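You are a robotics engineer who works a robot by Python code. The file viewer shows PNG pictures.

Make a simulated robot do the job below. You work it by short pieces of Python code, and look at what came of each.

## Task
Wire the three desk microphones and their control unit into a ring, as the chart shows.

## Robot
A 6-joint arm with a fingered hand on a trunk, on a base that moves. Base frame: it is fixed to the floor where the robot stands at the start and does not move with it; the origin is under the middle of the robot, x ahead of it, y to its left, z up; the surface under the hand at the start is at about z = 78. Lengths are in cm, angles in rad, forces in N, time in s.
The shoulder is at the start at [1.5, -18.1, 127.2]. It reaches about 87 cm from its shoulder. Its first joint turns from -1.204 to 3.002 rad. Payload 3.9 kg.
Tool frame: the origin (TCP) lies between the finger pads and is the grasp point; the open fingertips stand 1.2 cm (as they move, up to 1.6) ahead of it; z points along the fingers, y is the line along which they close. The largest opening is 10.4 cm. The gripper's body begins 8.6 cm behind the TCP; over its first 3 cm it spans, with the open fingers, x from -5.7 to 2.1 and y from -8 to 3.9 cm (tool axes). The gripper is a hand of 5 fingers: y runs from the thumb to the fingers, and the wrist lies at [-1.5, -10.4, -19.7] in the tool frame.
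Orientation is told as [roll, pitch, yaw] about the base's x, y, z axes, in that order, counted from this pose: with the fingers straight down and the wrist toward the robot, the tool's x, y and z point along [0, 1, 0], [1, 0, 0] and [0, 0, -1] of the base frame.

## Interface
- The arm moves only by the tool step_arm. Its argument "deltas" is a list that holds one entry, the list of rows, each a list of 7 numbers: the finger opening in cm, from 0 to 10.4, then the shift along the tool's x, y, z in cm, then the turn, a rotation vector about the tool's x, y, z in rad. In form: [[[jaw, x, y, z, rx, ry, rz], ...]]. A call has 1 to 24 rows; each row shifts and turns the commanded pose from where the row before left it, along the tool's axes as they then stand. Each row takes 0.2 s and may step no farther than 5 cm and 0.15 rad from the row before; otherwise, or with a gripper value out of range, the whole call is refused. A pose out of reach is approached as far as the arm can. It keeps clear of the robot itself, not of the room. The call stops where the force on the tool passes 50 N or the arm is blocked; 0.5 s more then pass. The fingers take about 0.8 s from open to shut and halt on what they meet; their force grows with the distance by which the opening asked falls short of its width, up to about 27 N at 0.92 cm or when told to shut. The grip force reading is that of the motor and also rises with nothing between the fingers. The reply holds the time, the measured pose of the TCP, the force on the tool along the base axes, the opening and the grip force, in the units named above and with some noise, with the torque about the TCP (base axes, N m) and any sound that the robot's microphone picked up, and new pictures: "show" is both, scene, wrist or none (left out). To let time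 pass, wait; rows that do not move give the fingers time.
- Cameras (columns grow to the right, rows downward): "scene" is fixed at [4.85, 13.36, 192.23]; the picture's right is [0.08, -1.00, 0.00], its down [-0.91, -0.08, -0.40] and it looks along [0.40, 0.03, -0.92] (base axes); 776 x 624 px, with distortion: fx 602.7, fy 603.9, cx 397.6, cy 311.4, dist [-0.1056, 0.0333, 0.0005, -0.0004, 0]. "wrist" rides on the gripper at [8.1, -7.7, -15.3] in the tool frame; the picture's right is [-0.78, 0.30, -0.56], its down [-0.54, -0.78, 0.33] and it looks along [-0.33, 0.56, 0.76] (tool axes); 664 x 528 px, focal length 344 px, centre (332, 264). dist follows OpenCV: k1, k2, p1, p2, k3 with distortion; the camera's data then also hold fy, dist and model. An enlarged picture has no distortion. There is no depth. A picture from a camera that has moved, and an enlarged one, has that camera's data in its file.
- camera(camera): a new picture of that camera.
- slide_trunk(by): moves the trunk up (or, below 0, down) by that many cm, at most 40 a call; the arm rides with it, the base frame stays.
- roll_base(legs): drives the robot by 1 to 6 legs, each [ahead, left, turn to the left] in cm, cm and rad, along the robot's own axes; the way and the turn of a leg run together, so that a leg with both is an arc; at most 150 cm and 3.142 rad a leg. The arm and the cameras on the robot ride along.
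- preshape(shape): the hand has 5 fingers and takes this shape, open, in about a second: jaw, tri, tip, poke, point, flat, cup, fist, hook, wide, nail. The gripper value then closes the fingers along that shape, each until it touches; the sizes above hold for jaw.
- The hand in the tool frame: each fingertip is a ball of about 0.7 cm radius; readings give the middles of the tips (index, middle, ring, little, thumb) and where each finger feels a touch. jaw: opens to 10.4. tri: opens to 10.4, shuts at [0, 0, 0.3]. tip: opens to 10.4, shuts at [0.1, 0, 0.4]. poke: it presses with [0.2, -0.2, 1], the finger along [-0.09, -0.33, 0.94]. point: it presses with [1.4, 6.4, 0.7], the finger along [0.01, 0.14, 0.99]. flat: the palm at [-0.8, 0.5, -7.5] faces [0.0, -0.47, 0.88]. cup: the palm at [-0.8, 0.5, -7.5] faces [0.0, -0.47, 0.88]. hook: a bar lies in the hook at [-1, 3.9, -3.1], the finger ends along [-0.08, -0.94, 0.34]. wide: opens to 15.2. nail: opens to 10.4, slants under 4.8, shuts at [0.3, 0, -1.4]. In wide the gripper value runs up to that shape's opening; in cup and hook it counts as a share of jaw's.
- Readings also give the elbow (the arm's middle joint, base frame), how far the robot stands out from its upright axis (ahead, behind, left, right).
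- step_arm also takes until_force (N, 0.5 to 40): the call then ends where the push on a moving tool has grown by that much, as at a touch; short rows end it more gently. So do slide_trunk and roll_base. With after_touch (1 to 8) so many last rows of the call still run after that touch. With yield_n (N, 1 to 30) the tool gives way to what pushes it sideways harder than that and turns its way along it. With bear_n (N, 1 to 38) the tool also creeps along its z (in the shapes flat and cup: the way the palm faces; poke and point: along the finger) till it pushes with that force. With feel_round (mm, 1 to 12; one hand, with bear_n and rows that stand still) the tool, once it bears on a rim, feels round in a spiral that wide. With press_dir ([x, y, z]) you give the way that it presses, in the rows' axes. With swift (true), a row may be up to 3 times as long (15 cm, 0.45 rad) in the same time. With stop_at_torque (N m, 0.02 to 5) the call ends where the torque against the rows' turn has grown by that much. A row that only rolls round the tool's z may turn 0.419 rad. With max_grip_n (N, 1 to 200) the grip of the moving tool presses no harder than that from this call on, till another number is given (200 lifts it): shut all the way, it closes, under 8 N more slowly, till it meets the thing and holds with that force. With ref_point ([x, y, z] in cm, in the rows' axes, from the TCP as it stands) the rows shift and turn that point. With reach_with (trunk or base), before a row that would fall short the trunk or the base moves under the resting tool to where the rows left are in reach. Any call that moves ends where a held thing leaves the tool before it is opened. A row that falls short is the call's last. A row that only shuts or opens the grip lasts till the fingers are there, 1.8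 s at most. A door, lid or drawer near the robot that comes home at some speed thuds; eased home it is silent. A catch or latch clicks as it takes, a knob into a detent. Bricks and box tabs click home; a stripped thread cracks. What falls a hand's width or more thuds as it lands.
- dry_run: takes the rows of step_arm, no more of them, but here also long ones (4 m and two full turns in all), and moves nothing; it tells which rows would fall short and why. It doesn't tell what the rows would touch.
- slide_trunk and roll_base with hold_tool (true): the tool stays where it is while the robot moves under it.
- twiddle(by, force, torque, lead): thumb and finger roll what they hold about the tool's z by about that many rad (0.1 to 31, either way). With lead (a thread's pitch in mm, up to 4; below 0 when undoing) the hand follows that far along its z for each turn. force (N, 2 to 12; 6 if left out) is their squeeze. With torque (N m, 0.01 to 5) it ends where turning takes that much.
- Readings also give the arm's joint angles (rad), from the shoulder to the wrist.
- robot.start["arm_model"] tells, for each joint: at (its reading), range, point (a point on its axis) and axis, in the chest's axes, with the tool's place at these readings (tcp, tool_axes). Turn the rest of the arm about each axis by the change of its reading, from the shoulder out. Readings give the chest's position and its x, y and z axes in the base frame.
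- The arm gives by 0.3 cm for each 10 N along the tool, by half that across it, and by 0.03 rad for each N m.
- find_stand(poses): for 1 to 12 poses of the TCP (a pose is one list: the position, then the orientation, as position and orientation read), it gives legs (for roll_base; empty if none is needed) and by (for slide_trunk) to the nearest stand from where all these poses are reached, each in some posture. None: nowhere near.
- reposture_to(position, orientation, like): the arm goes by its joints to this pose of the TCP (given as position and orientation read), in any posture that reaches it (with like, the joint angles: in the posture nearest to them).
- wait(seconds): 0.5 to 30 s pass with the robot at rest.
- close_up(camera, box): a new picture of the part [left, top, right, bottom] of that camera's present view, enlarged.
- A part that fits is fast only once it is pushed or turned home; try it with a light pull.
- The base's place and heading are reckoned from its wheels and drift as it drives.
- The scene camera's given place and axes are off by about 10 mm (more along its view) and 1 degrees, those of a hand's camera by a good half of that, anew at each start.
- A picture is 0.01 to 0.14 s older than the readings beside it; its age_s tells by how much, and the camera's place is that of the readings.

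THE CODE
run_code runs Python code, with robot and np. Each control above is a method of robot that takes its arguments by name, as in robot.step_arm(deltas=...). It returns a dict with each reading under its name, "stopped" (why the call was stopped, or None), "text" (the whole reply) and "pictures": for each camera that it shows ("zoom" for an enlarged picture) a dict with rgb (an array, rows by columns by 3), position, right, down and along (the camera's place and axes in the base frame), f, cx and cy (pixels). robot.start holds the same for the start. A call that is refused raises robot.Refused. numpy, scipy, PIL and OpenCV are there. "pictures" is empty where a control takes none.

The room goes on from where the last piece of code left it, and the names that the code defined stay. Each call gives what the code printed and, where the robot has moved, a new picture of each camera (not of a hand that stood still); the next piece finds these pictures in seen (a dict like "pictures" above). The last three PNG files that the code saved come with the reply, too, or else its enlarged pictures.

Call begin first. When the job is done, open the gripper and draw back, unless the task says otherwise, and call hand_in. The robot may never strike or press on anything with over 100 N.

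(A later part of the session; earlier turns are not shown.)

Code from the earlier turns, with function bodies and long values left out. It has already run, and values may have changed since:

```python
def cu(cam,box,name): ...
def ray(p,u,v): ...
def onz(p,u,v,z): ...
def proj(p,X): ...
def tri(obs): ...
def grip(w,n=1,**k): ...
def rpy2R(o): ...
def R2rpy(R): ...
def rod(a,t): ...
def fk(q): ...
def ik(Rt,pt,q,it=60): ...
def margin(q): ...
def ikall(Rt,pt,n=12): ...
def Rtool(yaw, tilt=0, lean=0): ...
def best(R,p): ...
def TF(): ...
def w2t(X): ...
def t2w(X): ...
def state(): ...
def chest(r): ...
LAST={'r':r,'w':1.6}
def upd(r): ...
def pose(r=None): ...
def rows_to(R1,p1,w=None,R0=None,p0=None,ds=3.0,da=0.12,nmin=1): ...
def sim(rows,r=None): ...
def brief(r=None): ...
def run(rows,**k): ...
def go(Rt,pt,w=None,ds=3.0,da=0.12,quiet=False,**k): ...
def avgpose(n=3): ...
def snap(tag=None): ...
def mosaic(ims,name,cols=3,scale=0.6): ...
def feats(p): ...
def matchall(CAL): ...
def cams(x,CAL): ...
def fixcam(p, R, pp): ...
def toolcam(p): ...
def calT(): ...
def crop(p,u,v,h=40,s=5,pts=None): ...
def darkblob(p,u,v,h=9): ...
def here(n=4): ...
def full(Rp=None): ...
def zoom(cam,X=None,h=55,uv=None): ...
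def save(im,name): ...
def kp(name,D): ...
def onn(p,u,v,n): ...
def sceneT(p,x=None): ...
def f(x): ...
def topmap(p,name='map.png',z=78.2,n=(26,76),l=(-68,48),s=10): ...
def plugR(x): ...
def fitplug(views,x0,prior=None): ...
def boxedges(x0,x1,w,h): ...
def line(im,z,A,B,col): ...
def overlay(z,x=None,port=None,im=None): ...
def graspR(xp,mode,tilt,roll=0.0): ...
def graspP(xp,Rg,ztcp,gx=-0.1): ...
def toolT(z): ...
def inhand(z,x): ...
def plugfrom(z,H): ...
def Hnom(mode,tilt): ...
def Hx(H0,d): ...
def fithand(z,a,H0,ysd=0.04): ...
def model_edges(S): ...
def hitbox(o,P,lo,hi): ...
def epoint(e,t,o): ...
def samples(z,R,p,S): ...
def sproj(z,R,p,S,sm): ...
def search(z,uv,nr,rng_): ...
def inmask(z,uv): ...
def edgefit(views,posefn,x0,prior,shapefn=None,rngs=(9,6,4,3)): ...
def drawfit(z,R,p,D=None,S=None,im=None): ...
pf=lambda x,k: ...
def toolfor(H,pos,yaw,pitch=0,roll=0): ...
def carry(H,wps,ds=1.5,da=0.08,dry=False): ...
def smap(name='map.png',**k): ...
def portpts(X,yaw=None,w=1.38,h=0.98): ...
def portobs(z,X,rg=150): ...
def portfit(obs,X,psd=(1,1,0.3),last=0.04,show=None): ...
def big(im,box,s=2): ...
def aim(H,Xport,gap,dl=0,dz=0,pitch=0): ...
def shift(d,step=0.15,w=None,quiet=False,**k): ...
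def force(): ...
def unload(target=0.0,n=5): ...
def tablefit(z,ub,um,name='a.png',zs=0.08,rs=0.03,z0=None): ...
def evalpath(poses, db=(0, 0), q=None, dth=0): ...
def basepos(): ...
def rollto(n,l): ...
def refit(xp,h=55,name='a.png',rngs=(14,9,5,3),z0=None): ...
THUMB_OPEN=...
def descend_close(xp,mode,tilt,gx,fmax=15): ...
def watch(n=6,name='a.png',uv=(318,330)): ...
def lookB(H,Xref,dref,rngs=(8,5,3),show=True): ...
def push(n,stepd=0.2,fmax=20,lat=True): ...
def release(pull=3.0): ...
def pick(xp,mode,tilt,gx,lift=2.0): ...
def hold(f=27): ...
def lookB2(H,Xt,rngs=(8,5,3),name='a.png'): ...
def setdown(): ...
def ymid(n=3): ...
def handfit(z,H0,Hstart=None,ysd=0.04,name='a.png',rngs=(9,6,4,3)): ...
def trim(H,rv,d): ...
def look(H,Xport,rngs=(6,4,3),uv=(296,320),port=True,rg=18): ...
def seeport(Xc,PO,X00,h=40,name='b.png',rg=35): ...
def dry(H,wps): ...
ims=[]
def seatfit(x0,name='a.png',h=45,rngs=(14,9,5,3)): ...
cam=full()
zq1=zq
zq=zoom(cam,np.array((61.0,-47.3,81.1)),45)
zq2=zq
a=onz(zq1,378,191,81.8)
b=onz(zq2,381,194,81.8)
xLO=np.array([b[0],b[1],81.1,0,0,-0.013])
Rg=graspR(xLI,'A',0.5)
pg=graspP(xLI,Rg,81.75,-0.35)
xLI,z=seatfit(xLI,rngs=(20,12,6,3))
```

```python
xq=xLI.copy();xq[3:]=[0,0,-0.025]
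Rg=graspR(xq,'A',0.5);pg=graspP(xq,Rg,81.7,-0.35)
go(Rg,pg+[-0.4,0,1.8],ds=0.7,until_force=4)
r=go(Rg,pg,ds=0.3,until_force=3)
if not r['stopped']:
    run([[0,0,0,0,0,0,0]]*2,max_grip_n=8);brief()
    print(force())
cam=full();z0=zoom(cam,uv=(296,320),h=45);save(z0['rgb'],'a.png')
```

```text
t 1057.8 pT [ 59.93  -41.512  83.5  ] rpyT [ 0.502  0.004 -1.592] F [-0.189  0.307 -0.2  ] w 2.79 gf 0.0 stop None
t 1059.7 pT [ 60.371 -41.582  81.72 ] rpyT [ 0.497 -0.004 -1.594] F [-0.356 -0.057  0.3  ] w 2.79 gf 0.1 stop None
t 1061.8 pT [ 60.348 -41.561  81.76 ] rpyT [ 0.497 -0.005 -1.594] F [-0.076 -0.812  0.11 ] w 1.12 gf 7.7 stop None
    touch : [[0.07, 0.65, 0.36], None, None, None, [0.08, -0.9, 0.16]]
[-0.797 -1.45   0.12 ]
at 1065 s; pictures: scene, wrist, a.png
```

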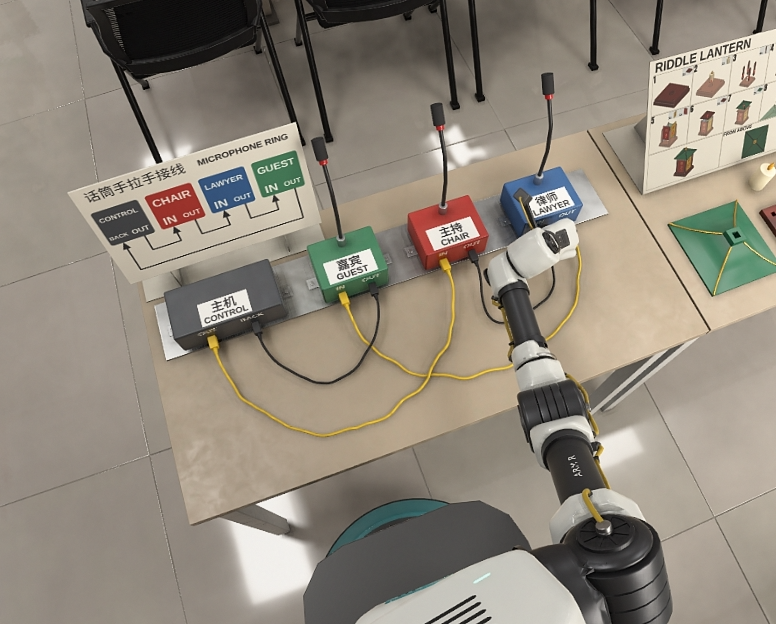

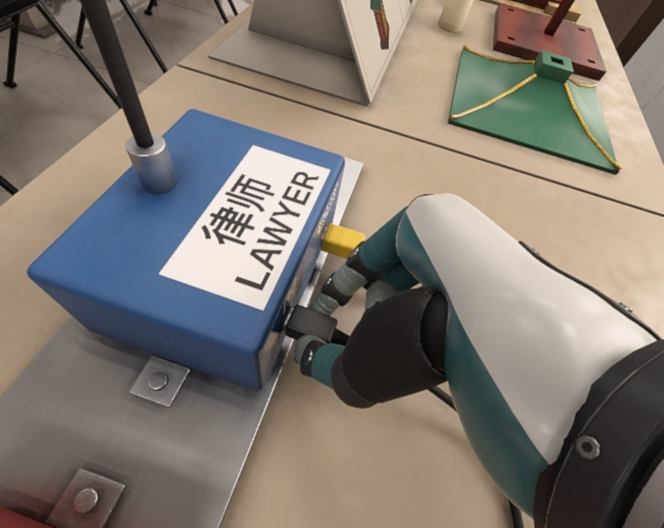

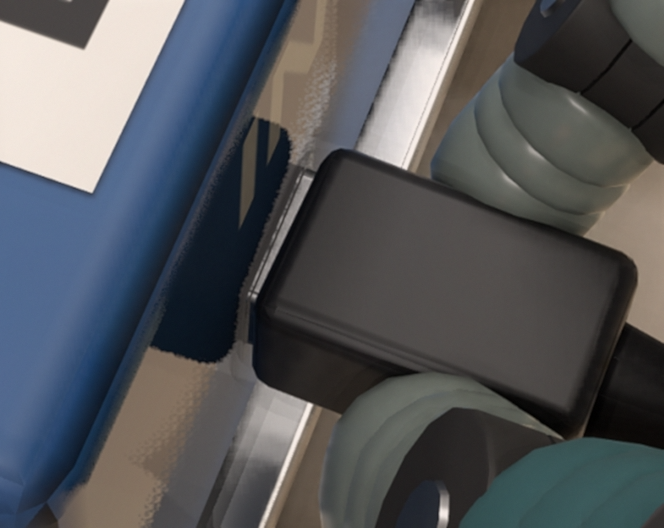

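```python
shift((0,-0.04,0),quiet=True)
hold(25)
res=push(6,fmax=15);print(res)
cam=full();z1=zoom(cam,uv=(296,320),h=45);save(np.hstack([z0['rgb'],z1['rgb']]),'a.png')
```

```text
t 1065.7 pT [ 60.334 -41.543  81.71 ] rpyT [ 0.497 -0.005 -1.594] F [-1.133 -1.439  0.14 ] w 0.86 gf 24.7 stop None
    touch : [[0.08, 0.73, 0.44], None, None, None, [0.06, -0.9, 0.31]]
[0.06, 1.11, 0.37] [0.06, -1.34, 0.29]
  p [ 60.37 -41.67  81.87] F [-3.6 -0.2 -0.2] gf 24.9 w 0.8 [0.06, 1.11, 0.37] [-0.02, -1.26, 0.29] [0, 4] None 
  p [ 60.47 -41.71  81.94] F [-6.7 -0.6 -0.1] gf 25.0 w 0.8 [0.06, 1.11, 0.37] [-0.15, -1.28, 0.31] [0, 4] None 
  p [ 60.44 -41.66  81.88] F [-9.3 -0.6  0. ] gf 24.9 w 0.79 [0.06, 1.11, 0.37] [-0.04, -1.32, 0.21] [0, 4] None 
  p [ 60.5  -41.68  81.79] F [-11.8   0.3   0.2] gf 25.4 w 0.74 [0.06, 1.11, 0.37] [-0.09, -1.26, 0.31] [0, 4] None 
  p [ 60.57 -41.66  81.74] F [-16.2   1.6   0.1] gf 25.1 w 0.75 [0.06, 1.11, 0.37] [-0.08, -1.22, 0.2] [0, 4] None 
fmax
at 1076 s; pictures: scene, wrist, a.png
```

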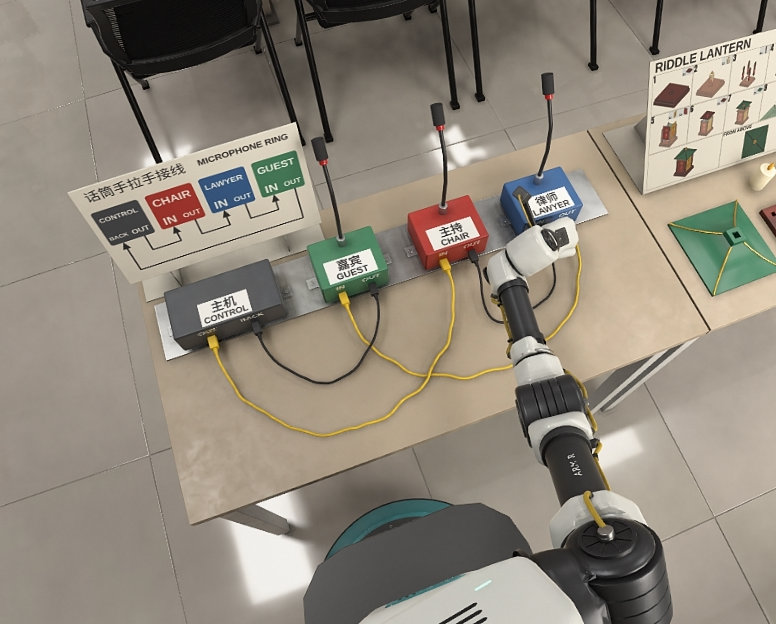

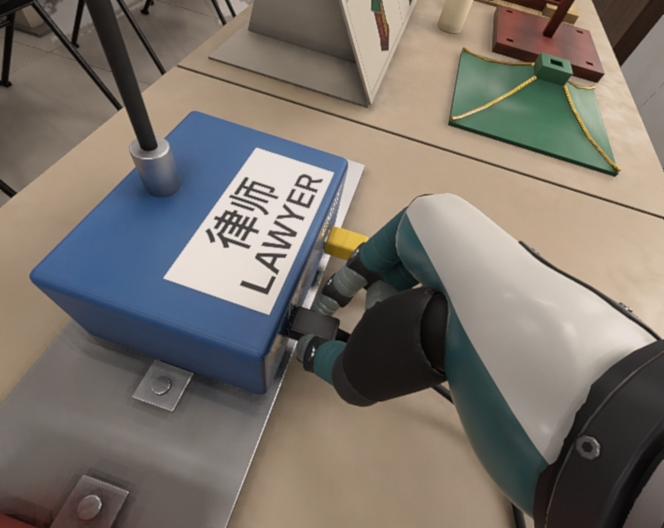

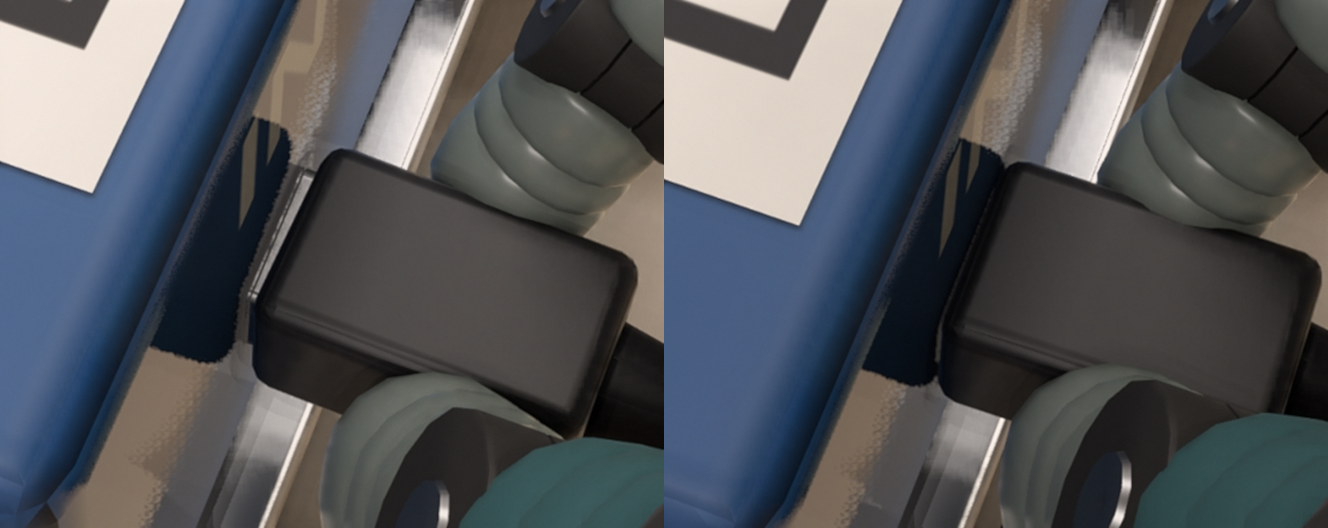

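```python
def release2():
    unload(-1.5,6)
    run([[1.8,0,0,0,0,0,0],[2.4,0,0,0,0,0,0],[3.0,0,0,0,0,0,0]],max_grip_n=15);brief()
release2()
cam=full();z2=zoom(cam,uv=(296,320),h=45);save(np.hstack([z0['rgb'],z2['rgb']]),'a.png')
```

```text
  F [-16.9   1.1  -0. ]
  F [-10.7  -0.4  -0.1]
  F [-6.3 -0.8  0. ]
  F [-3.4 -1.  -0.8]
  F [-3.1 -0.6  0.2]
  F [-0.7 -0.6 -0.2]
t 1085.6 pT [ 60.402 -41.707  81.83 ] rpyT [ 0.5   -0.008 -1.597] F [ 0.033 -0.191 -0.6  ] w 3.2 gf 0.0 stop None
at 1088 s; pictures: scene, wrist, a.png
```

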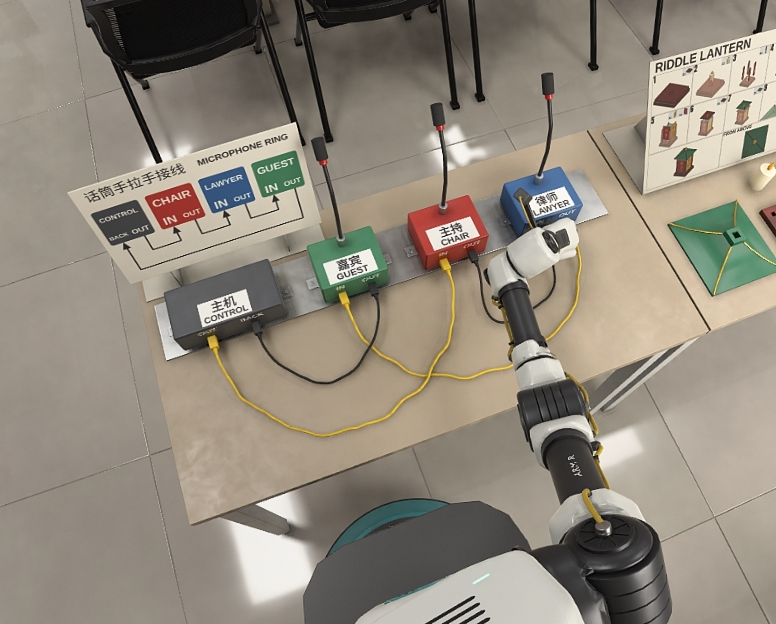

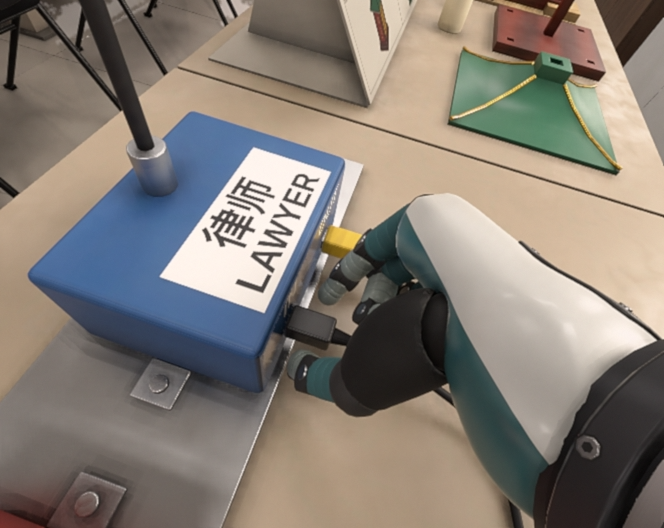

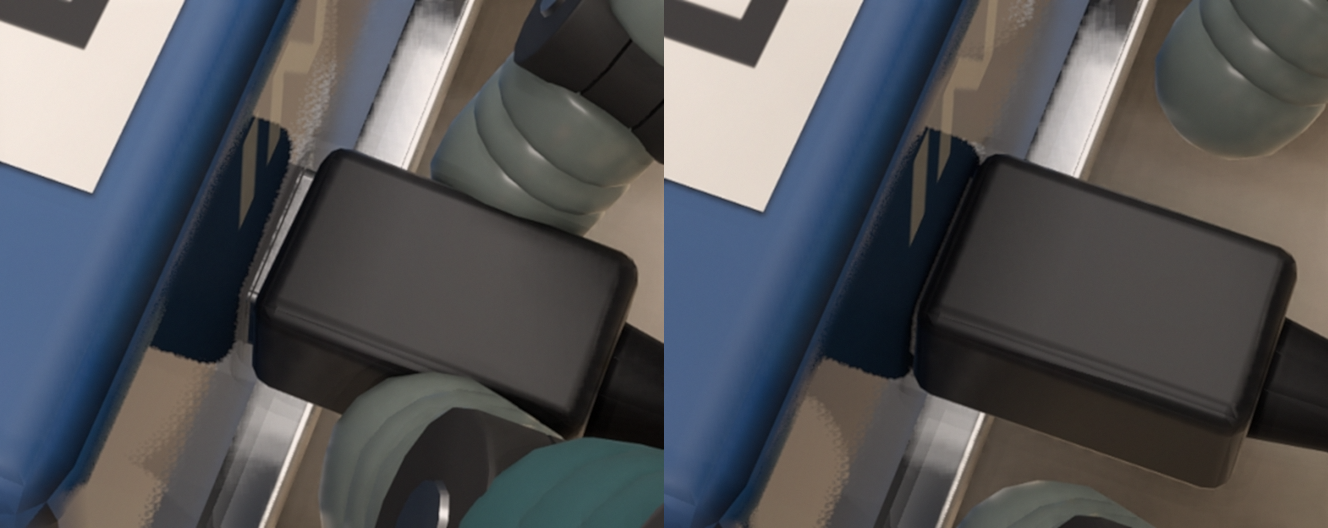

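```python
def away():
    shift((-1.2,0,1.8),step=0.5,quiet=True);shift((-0.8,0,3),step=1.0)
def hover(x,name='a.png'):
    Rg=graspR(x,'A',0.5);pg=graspP(x,Rg,81.75,-0.35)
    go(Rg,pg+[-1.5,0,4.5],w=2.9)
    return seatfit(x,name=name,rngs=(20,12,6,3))[0]
def reseat(x,name='b.png'):
    xq=x.copy();xq[3:]=[0,0,-0.025]
    Rg=graspR(xq,'A',0.5);pg=graspP(xq,Rg,81.7,-0.35)
    go(Rg,pg+[-0.4,0,1.8],ds=0.7,until_force=4)
    r=go(Rg,pg,ds=0.3,until_force=3)
    if r['stopped']: raise RuntimeError('touched')
    run([[0,0,0,0,0,0,0]]*2,max_grip_n=8);brief()
    F=force();print(F)
    if np.abs(F).max()>5 or LAST['r']['gripper_width']<0.7: raise RuntimeError('grasp')
    shift((0,np.clip(F[1]/40,-.1,.1),np.clip(F[2]/40,-.1,.1)),quiet=True)
    z0=zoom(full(),uv=(296,320),h=45)
    hold(25);print(push(7,fmax=14))
    release2()
    z2=zoom(full(),uv=(296,320),h=45);save(np.hstack([z0['rgb'],z2['rgb']]),name)
    away()
away()
xLO=hover(xLO)
```

```text
t 1090.5 pT [ 58.417 -41.621  86.69 ] rpyT [ 0.499 -0.008 -1.597] F [ 0.833 -0.822 -0.1  ] w 2.93 gf 0.1 stop None
t 1091.4 pT [ 58.732 -48.059  86.2  ] rpyT [ 0.502  0.005 -1.586] F [-0.265 -0.098  0.9  ] w 2.86 gf 0.0 stop None
plug [ 60.772 -48.161  81.077  -0.016   0.011  -0.013] sd [0.01  0.016 0.045 0.009 0.013 0.006]
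at 1093 s; pictures: scene, wrist, a.png
```

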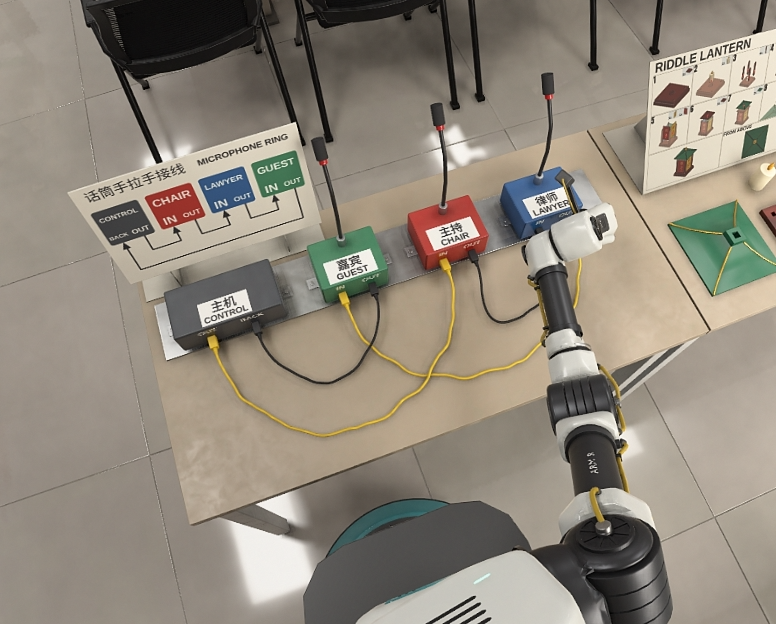

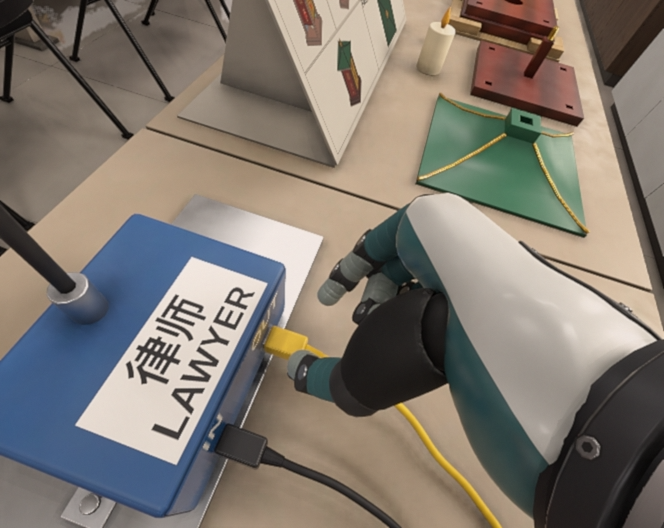

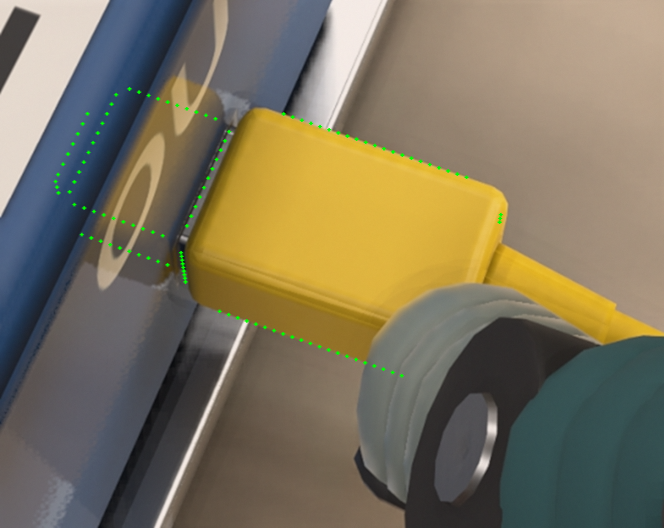

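```python
xLO[0]+=0.08;xLO[1]+=0.03
reseat(xLO)
shift((-1.5,0,2),step=1,quiet=True)
xCO=np.array([61.2,-26.15,81.1,0,0,-0.013])
go(graspR(xCO,'A',0.5),(57.5,-26.1,88.5),w=2.9)
xCO=hover(xCO)
```

```text
t 1095.8 pT [ 59.872 -48.164  83.3  ] rpyT [ 0.498 -0.001 -1.595] F [-0.921 -0.568  0.3  ] w 2.86 gf 0.1 stop None
t 1097.6 pT [ 60.427 -48.033  81.71 ] rpyT [ 0.5   -0.002 -1.592] F [ 0.811 -0.152  0.1  ] w 2.86 gf 0.0 stop None
t 1099.3 pT [ 60.422 -47.997  81.71 ] rpyT [ 0.5   -0.002 -1.592] F [0.286 0.551 0.   ] w 1.08 gf 8.3 stop None
    touch : [[0.08, 0.78, 0.39], None, None, None, [-0.02, -0.74, 0.28]]
[ 0.19   1.255 -0.06 ]
t 1103.2 pT [ 60.413 -47.993  81.69 ] rpyT [ 0.497  0.001 -1.592] F [ 0.233  1.467 -0.15 ] w 0.99 gf 25.0 stop None
    touch : [[0.08, 0.75, 0.32], None, None, None, [0.03, -0.79, 0.33]]
[0.13, 1.13, 0.36] [0.0, -1.21, 0.29]
  p [ 60.45 -48.02  81.69] F [-2.8  1.8  0.1] gf 24.8 w 0.98 [0.13, 1.13, 0.36] [0.0, -1.21, 0.29] [0, 4] None 
  p [ 60.48 -48.1   81.81] F [-6.   2.5  0.5] gf 24.7 w 1.0 [0.13, 1.13, 0.36] [-0.07, -1.24, 0.28] [0, 4] None 
  p [ 60.52 -48.11  81.79] F [-8.7  2.4  1.4] gf 25.4 w 0.96 [0.13, 1.13, 0.36] [-0.07, -1.24, 0.28] [0, 4] None 
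  p [ 60.71 -47.93  81.69] F [-14.5   5.8   2.9] gf 25.2 w 1.0 [0.13, 1.13, 0.36] [-0.07, -1.24, 0.28] [0, 4] None 
fmax
  F [-14.6   6.1   3.2]
  F [-5.8  0.5 -0.7]
  F [-3.9  0.8  0.2]
  F [-3.4  0.8 -1.6]
  F [-1.7  0.1 -0. ]
t 1119.8 pT [ 60.643 -47.78   81.85 ] rpyT [ 0.502  0.    -1.595] F [-0.201  0.136 -0.19 ] w 3.07 gf 0.2 stop None
t 1125.3 pT [ 58.506 -47.834  86.7  ] rpyT [ 0.502 -0.002 -1.595] F [0.208 0.454 0.3  ] w 3.07 gf 0.1 stop None
t 1128.4 pT [ 57.558 -26.199  88.53 ] rpyT [ 0.501 -0.001 -1.587] F [ 0.644 -0.515 -0.6  ] w 2.99 gf 0.0 stop None
t 1129.7 pT [ 59.154 -26.029  86.21 ] rpyT [ 0.501  0.    -1.578] F [-0.761  0.019  0.1  ] w 2.99 gf 0.1 stop None
plug [ 61.25  -25.993  81.068  -0.034  -0.009  -0.035] sd [0.009 0.016 0.044 0.009 0.011 0.005]
at 1132 s; pictures: scene, wrist, b.png, a.png
```

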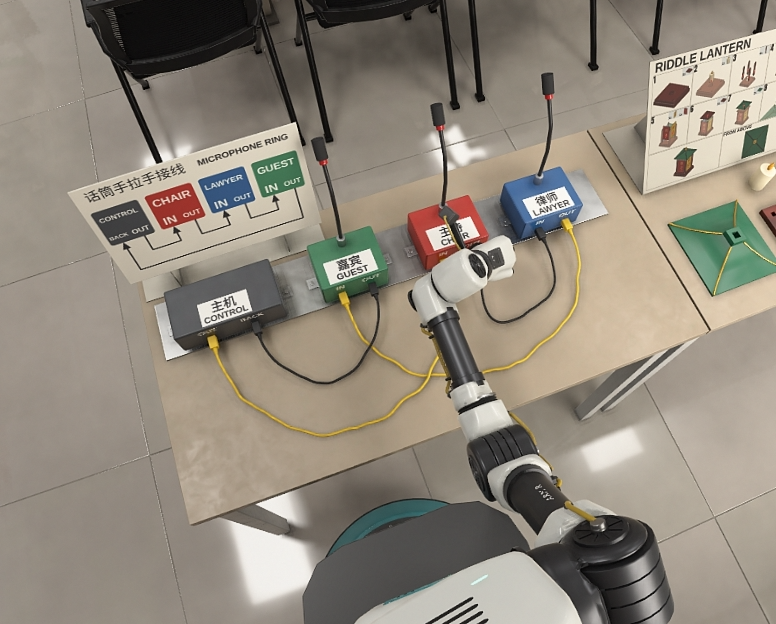

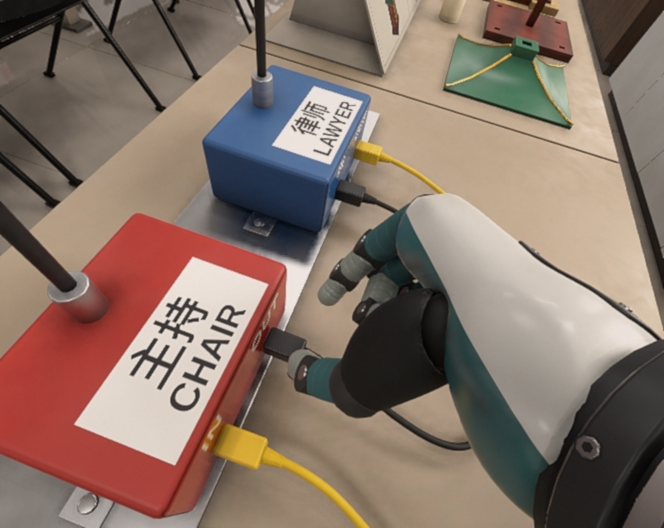

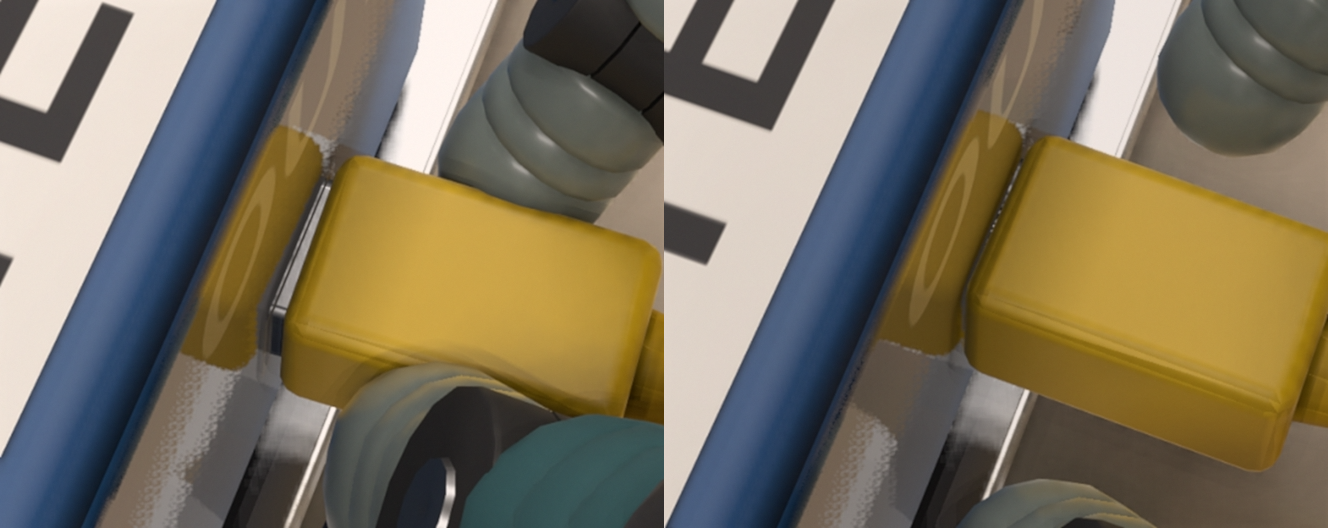

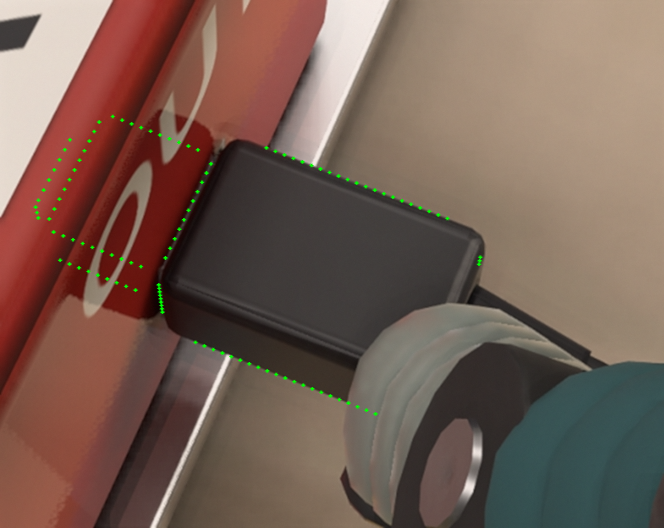

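```python
go(Rtool(-1.55,0.35),(53,-27,96))
rollto(0,35)
go(Rtool(-1.57,0.35),(56.5,-2.0,90))
cam=full()
ZG=[zoom(cam,np.array(X),45) for X in [(61.8,2.6,81.1),(61.7,-3.8,81.1)]]
save(np.hstack([q['rgb'] for q in ZG]),'a.png');print(ZG[0]['position'])
```

```text
t 1133.6 pT [ 53.023 -27.068  95.87 ] rpyT [ 0.353  0.006 -1.557] F [-0.894 -0.03   0.3  ] w 2.99 gf 0.1 stop None
t 1136.2 pT [53.519 -1.376 96.   ] rpyT [ 0.351  0.004 -1.551] F [-0.14   0.174 -0.1  ] w 2.99 gf 0.0 stop None
base (array([ 0.652, 35.005]), -0.01100000000000001)
t 1137.2 pT [56.543 -1.905 90.06 ] rpyT [ 0.352  0.001 -1.568] F [ 0.265  0.098 -0.3  ] w 2.99 gf 0.0 stop None
[ 58.425   5.862 107.461]
at 1139 s; pictures: scene, wrist, a.png
```

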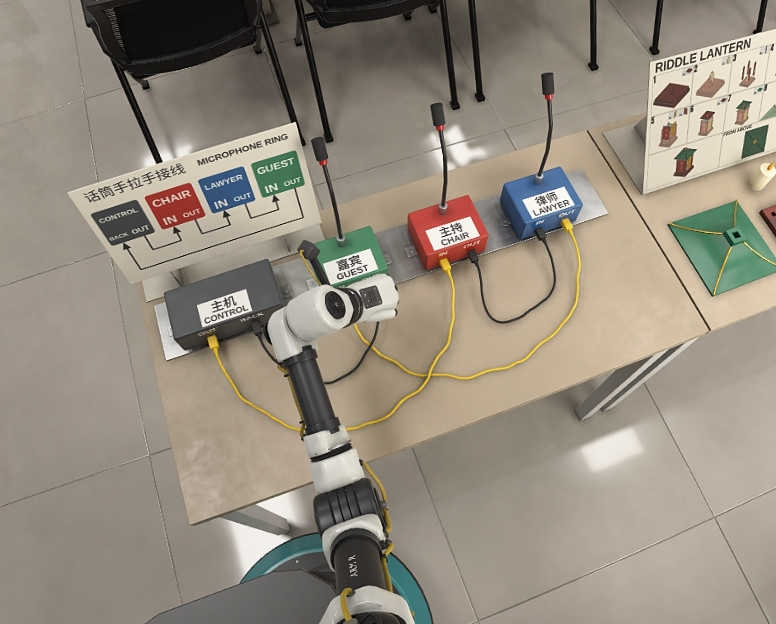

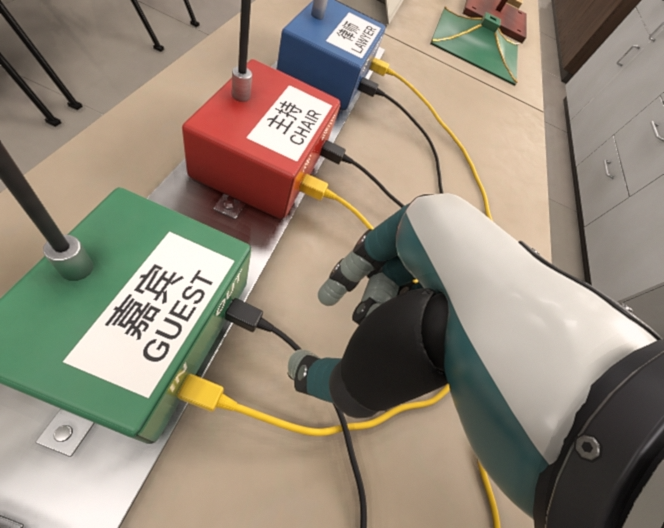

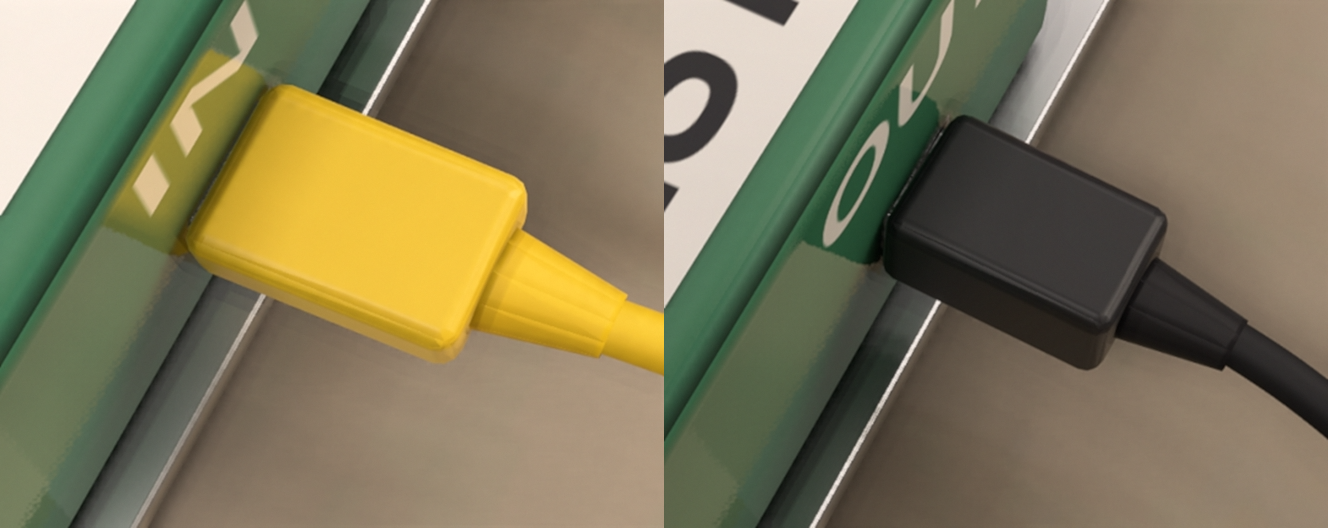

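```python
go(Rtool(-1.55,0.35),(53,-1,96))
rollto(0,60)
go(Rtool(-1.57,0.35),(57.3,24.0,90))
cam=full()
ZC=[zoom(cam,np.array(X),45) for X in [(62.4,29.4,81.1),(62.3,20.6,81.1)]]
save(np.hstack([q['rgb'] for q in ZC]),'a.png');print(ZC[0]['position'])
```

```text
t 1140.2 pT [52.934 -0.899 95.87 ] rpyT [ 0.346 -0.001 -1.552] F [-0.784  0.69   0.1  ] w 2.99 gf 0.1 stop None
t 1142.8 pT [52.34  23.665 95.96 ] rpyT [ 0.344 -0.001 -1.554] F [-0.602  0.606  0.1  ] w 2.99 gf 0.0 stop None
base (array([-0.414, 59.235]), -0.010000000000000009)
t 1143.9 pT [57.318 23.989 89.95 ] rpyT [ 0.347 -0.004 -1.573] F [ 0.341  0.504 -0.5  ] w 2.99 gf 0.1 stop None
[ 59.345  31.862 107.282]
at 1146 s; pictures: scene, wrist, a.png
```

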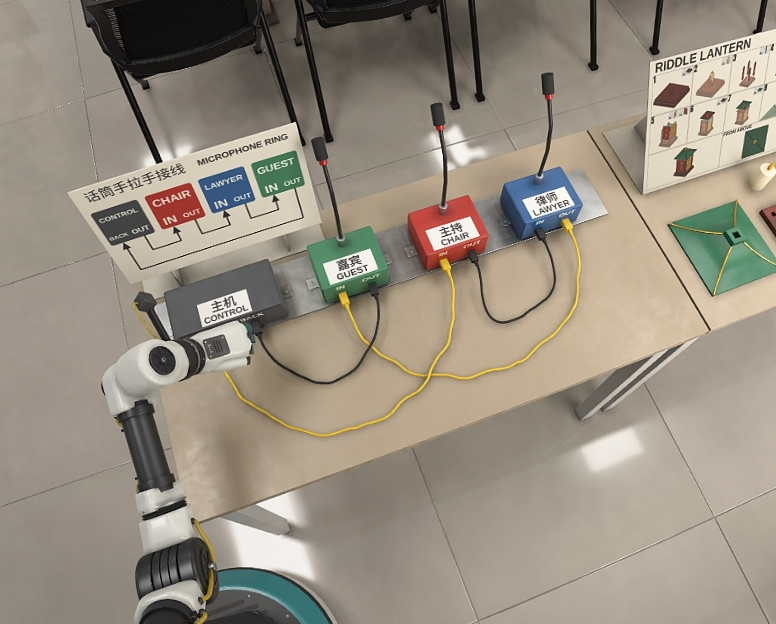

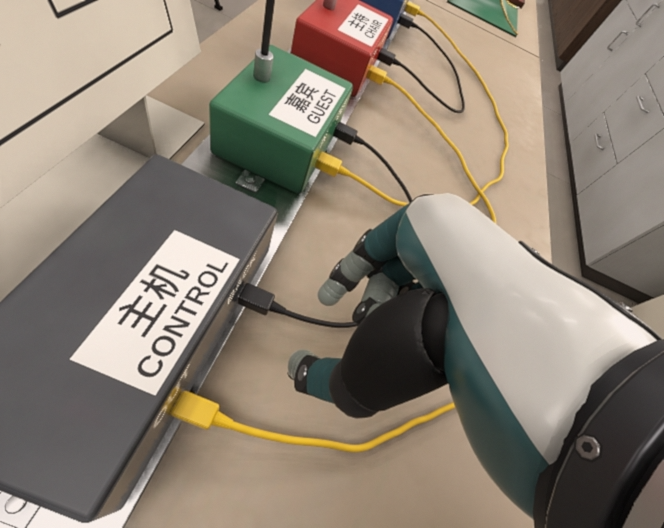

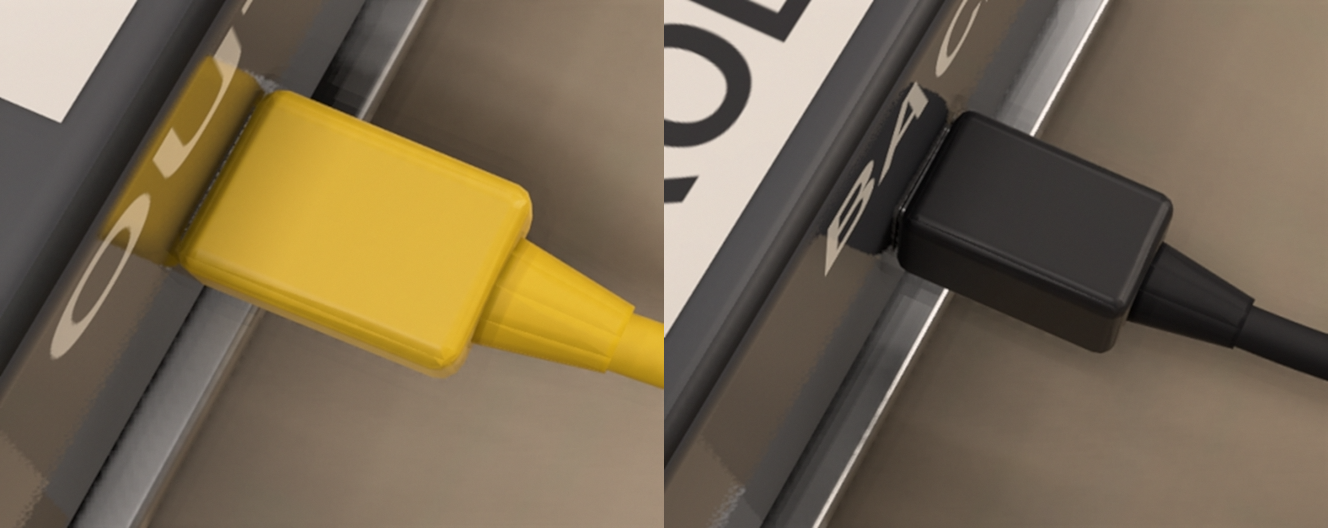

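```python
a=onz(ZC[1],1038-664,212,81.8);print(a)
xCB=hover(np.array([a[0],a[1],81.1,0,0,-0.013]))
```

```text
[62.055 20.135 81.8  ]
t 1146.8 pT [59.977 19.998 86.16 ] rpyT [ 0.496  0.009 -1.579] F [-0.273  0.125  0.7  ] w 2.99 gf 0.0 stop None
plug [61.911 19.958 81.039 -0.031 -0.001 -0.007] sd [0.008 0.014 0.041 0.008 0.011 0.005]
at 1149 s; pictures: scene, wrist, a.png
```

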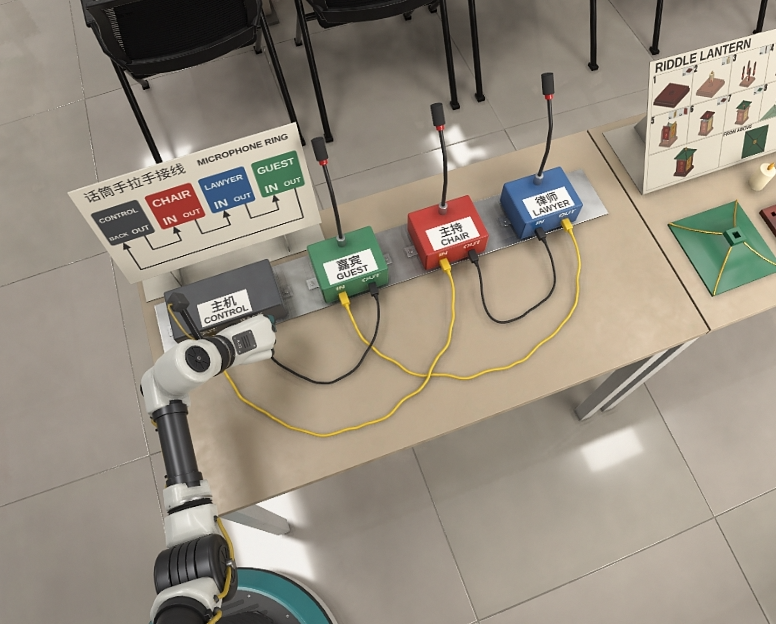

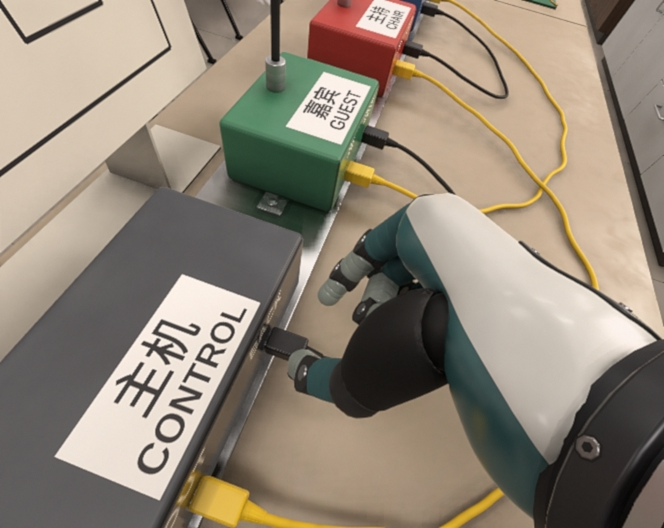

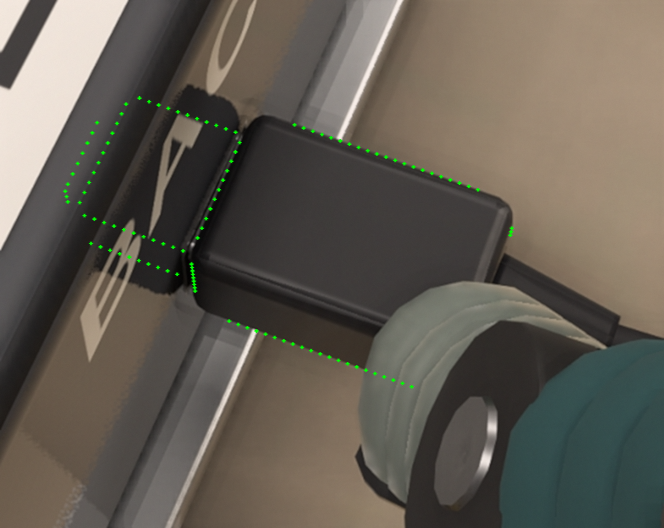

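```python
xCB[0]+=0.06;xCB[1]+=0.07
reseat(xCB)
shift((-3,0,5),step=1.5)
```

```text
t 1150.4 pT [61.13  20.041 83.71 ] rpyT [ 0.499 -0.002 -1.598] F [-0.174 -0.14   0.6  ] w 2.99 gf 0.0 stop None
t 1152.2 pT [61.297 20.239 81.55 ] rpyT [ 0.499 -0.002 -1.598] F [-0.174 -0.14   0.2  ] w 2.99 gf 0.1 stop None
t 1154.0 pT [61.295 20.186 81.53 ] rpyT [ 0.496 -0.004 -1.599] F [-0.056 -0.051  0.12 ] w 1.27 gf 8.3 stop None
    touch : [[-0.02, 0.83, 0.4], None, None, None, [0.15, -0.85, 0.3]]
[ 0.033 -0.169 -0.42 ]
t 1158.0 pT [61.303 20.204 81.54 ] rpyT [ 0.5   -0.005 -1.598] F [ 0.217 -0.199 -0.09 ] w 1.07 gf 25.0 stop None
    touch : [[0.06, 0.92, 0.42], None, None, None, [0.03, -0.67, 0.27]]
[0.13, 1.26, 0.42] [0.0, -1.26, 0.21]
  p [61.51 20.13 81.43] F [-3.  -0.   0.2] gf 25.3 w 1.06 [0.13, 1.26, 0.42] [0.0, -1.26, 0.21] [0, 4] None 
  p [61.61 20.06 81.5 ] F [-6.5 -0.4  0.2] gf 24.9 w 1.06 [0.1, 1.14, 0.39] [0.04, -1.16, 0.24] [0, 4] None 
  p [61.68 20.05 81.53] F [-10.4   0.4   0.2] gf 25.0 w 1.06 [0.1, 1.14, 0.39] [-0.07, -1.17, 0.21] [0, 4] None 
  p [61.63 20.1  81.38] F [-12.6   1.    1.1] gf 24.3 w 1.07 [0.1, 1.14, 0.39] [-0.07, -1.17, 0.21] [0, 4] None 
  p [61.67 20.08 81.39] F [-15.8   2.2   1.4] gf 24.9 w 1.07 [0.1, 1.14, 0.39] [-0.07, -1.17, 0.21] [0, 4] None 
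fmax
  F [-15.9   2.4   1.4]
  F [-9.3  0.8  0.2]
  F [-6.8  0.5  0.3]
  F [-3.8  0.9 -0. ]
  F [-2.2 -0.3 -0.3]
t 1175.0 pT [61.499 20.367 81.59 ] rpyT [ 0.503 -0.004 -1.592] F [-0.681 -0.238 -0.77 ] w 3.13 gf 0.1 stop None
t 1179.5 pT [59.439 20.146 86.48 ] rpyT [ 0.503 -0.004 -1.592] F [ 0.288 -0.572  0.3  ] w 3.1 gf 0.1 stop None
t 1180.7 pT [56.46  20.103 91.58 ] rpyT [ 0.505 -0.006 -1.592] F [ 1.132 -0.409  0.2  ] w 3.1 gf 0.0 stop None
at 1181 s; pictures: scene, wrist, b.png
```

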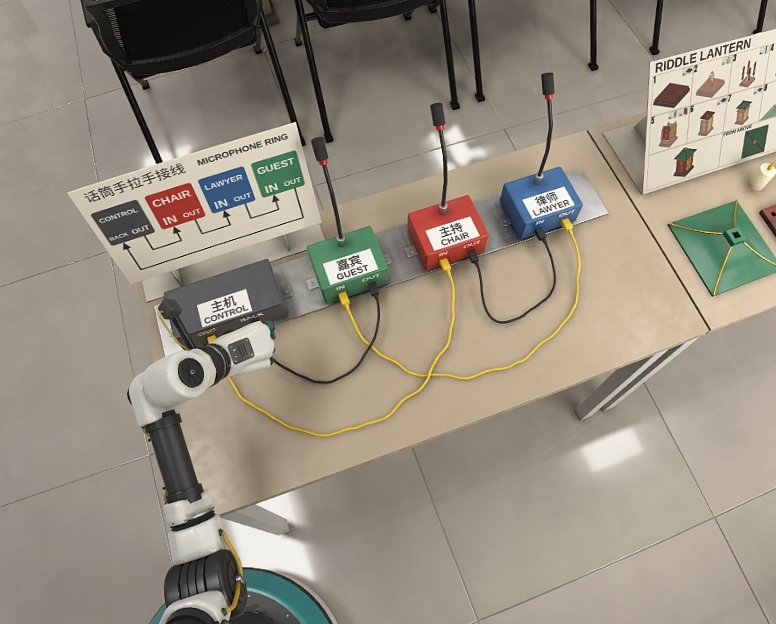

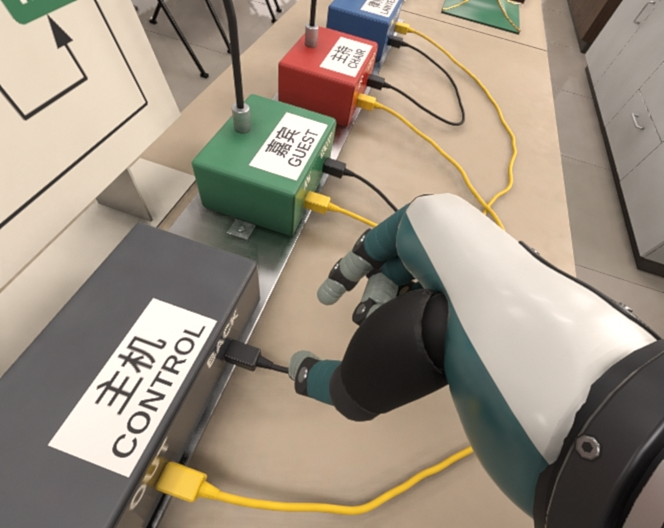

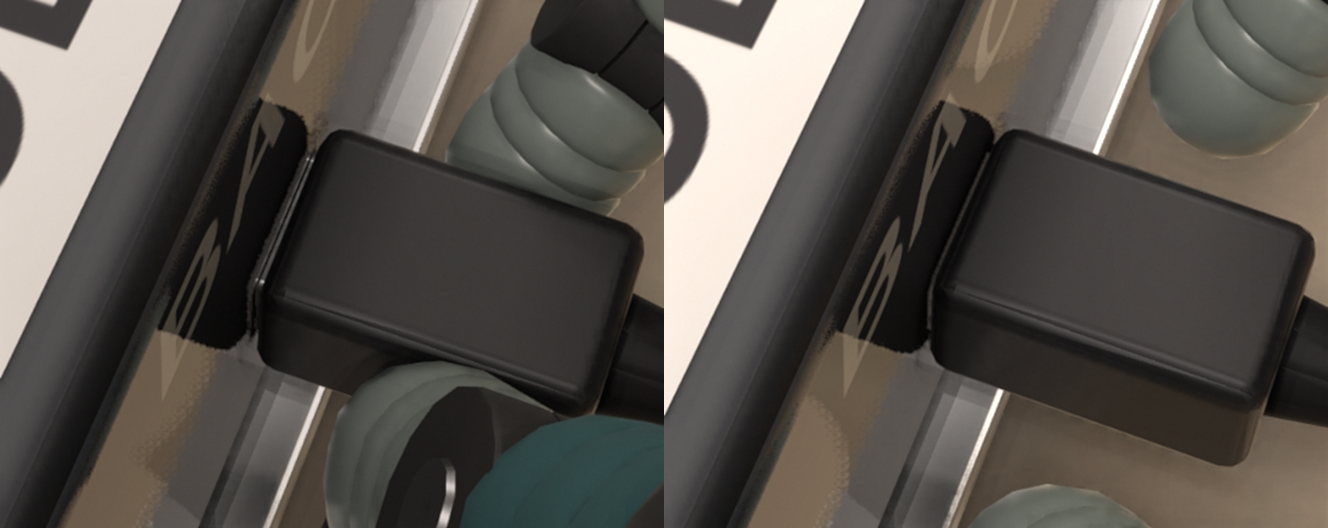

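```python
go(Rtool(-1.4,0.2),(50,22,103),w=6)
go(Rtool(-0.6,0.0),(44,20,108),w=9)
upd(robot.roll_base(legs=[[-12,0,0]]));brief()
r=robot.wait(seconds=3)
a=robot.close_up(camera='scene',box=[60,110,340,335])['pictures']['zoom']['rgb']
b=robot.close_up(camera='scene',box=[150,120,630,480])['pictures']['zoom']['rgb']
save(a,'chart.png');save(b,'wiring.png');print(r['text'])
```

```text
t 1182.2 pT [ 50.154  21.873 102.71 ] rpyT [ 0.194  0.005 -1.405] F [-0.424 -0.685 -0.2  ] w 5.84 gf 0.0 stop None
PLAN BAD (False, 0.0, 0.16, array([ 0.47,  0.57,  0.  ,  2.15,  0.25, -2.01,  0.66]))
Traceback (most recent call last):
  File "code141", line 2, in <module>
    go(Rtool(-0.6,0.0),(44,20,108),w=9)
    ~~^^^^^^^^^^^^^^^^^^^^^^^^^^^^^^^^^
  File "code9", line 38, in go
    print('PLAN BAD',s);raise RuntimeError('plan')
                        ^^^^^^^^^^^^^^^^^^^^^^^^^^
RuntimeError: plan
at 1182 s; pictures: scene, wrist
```

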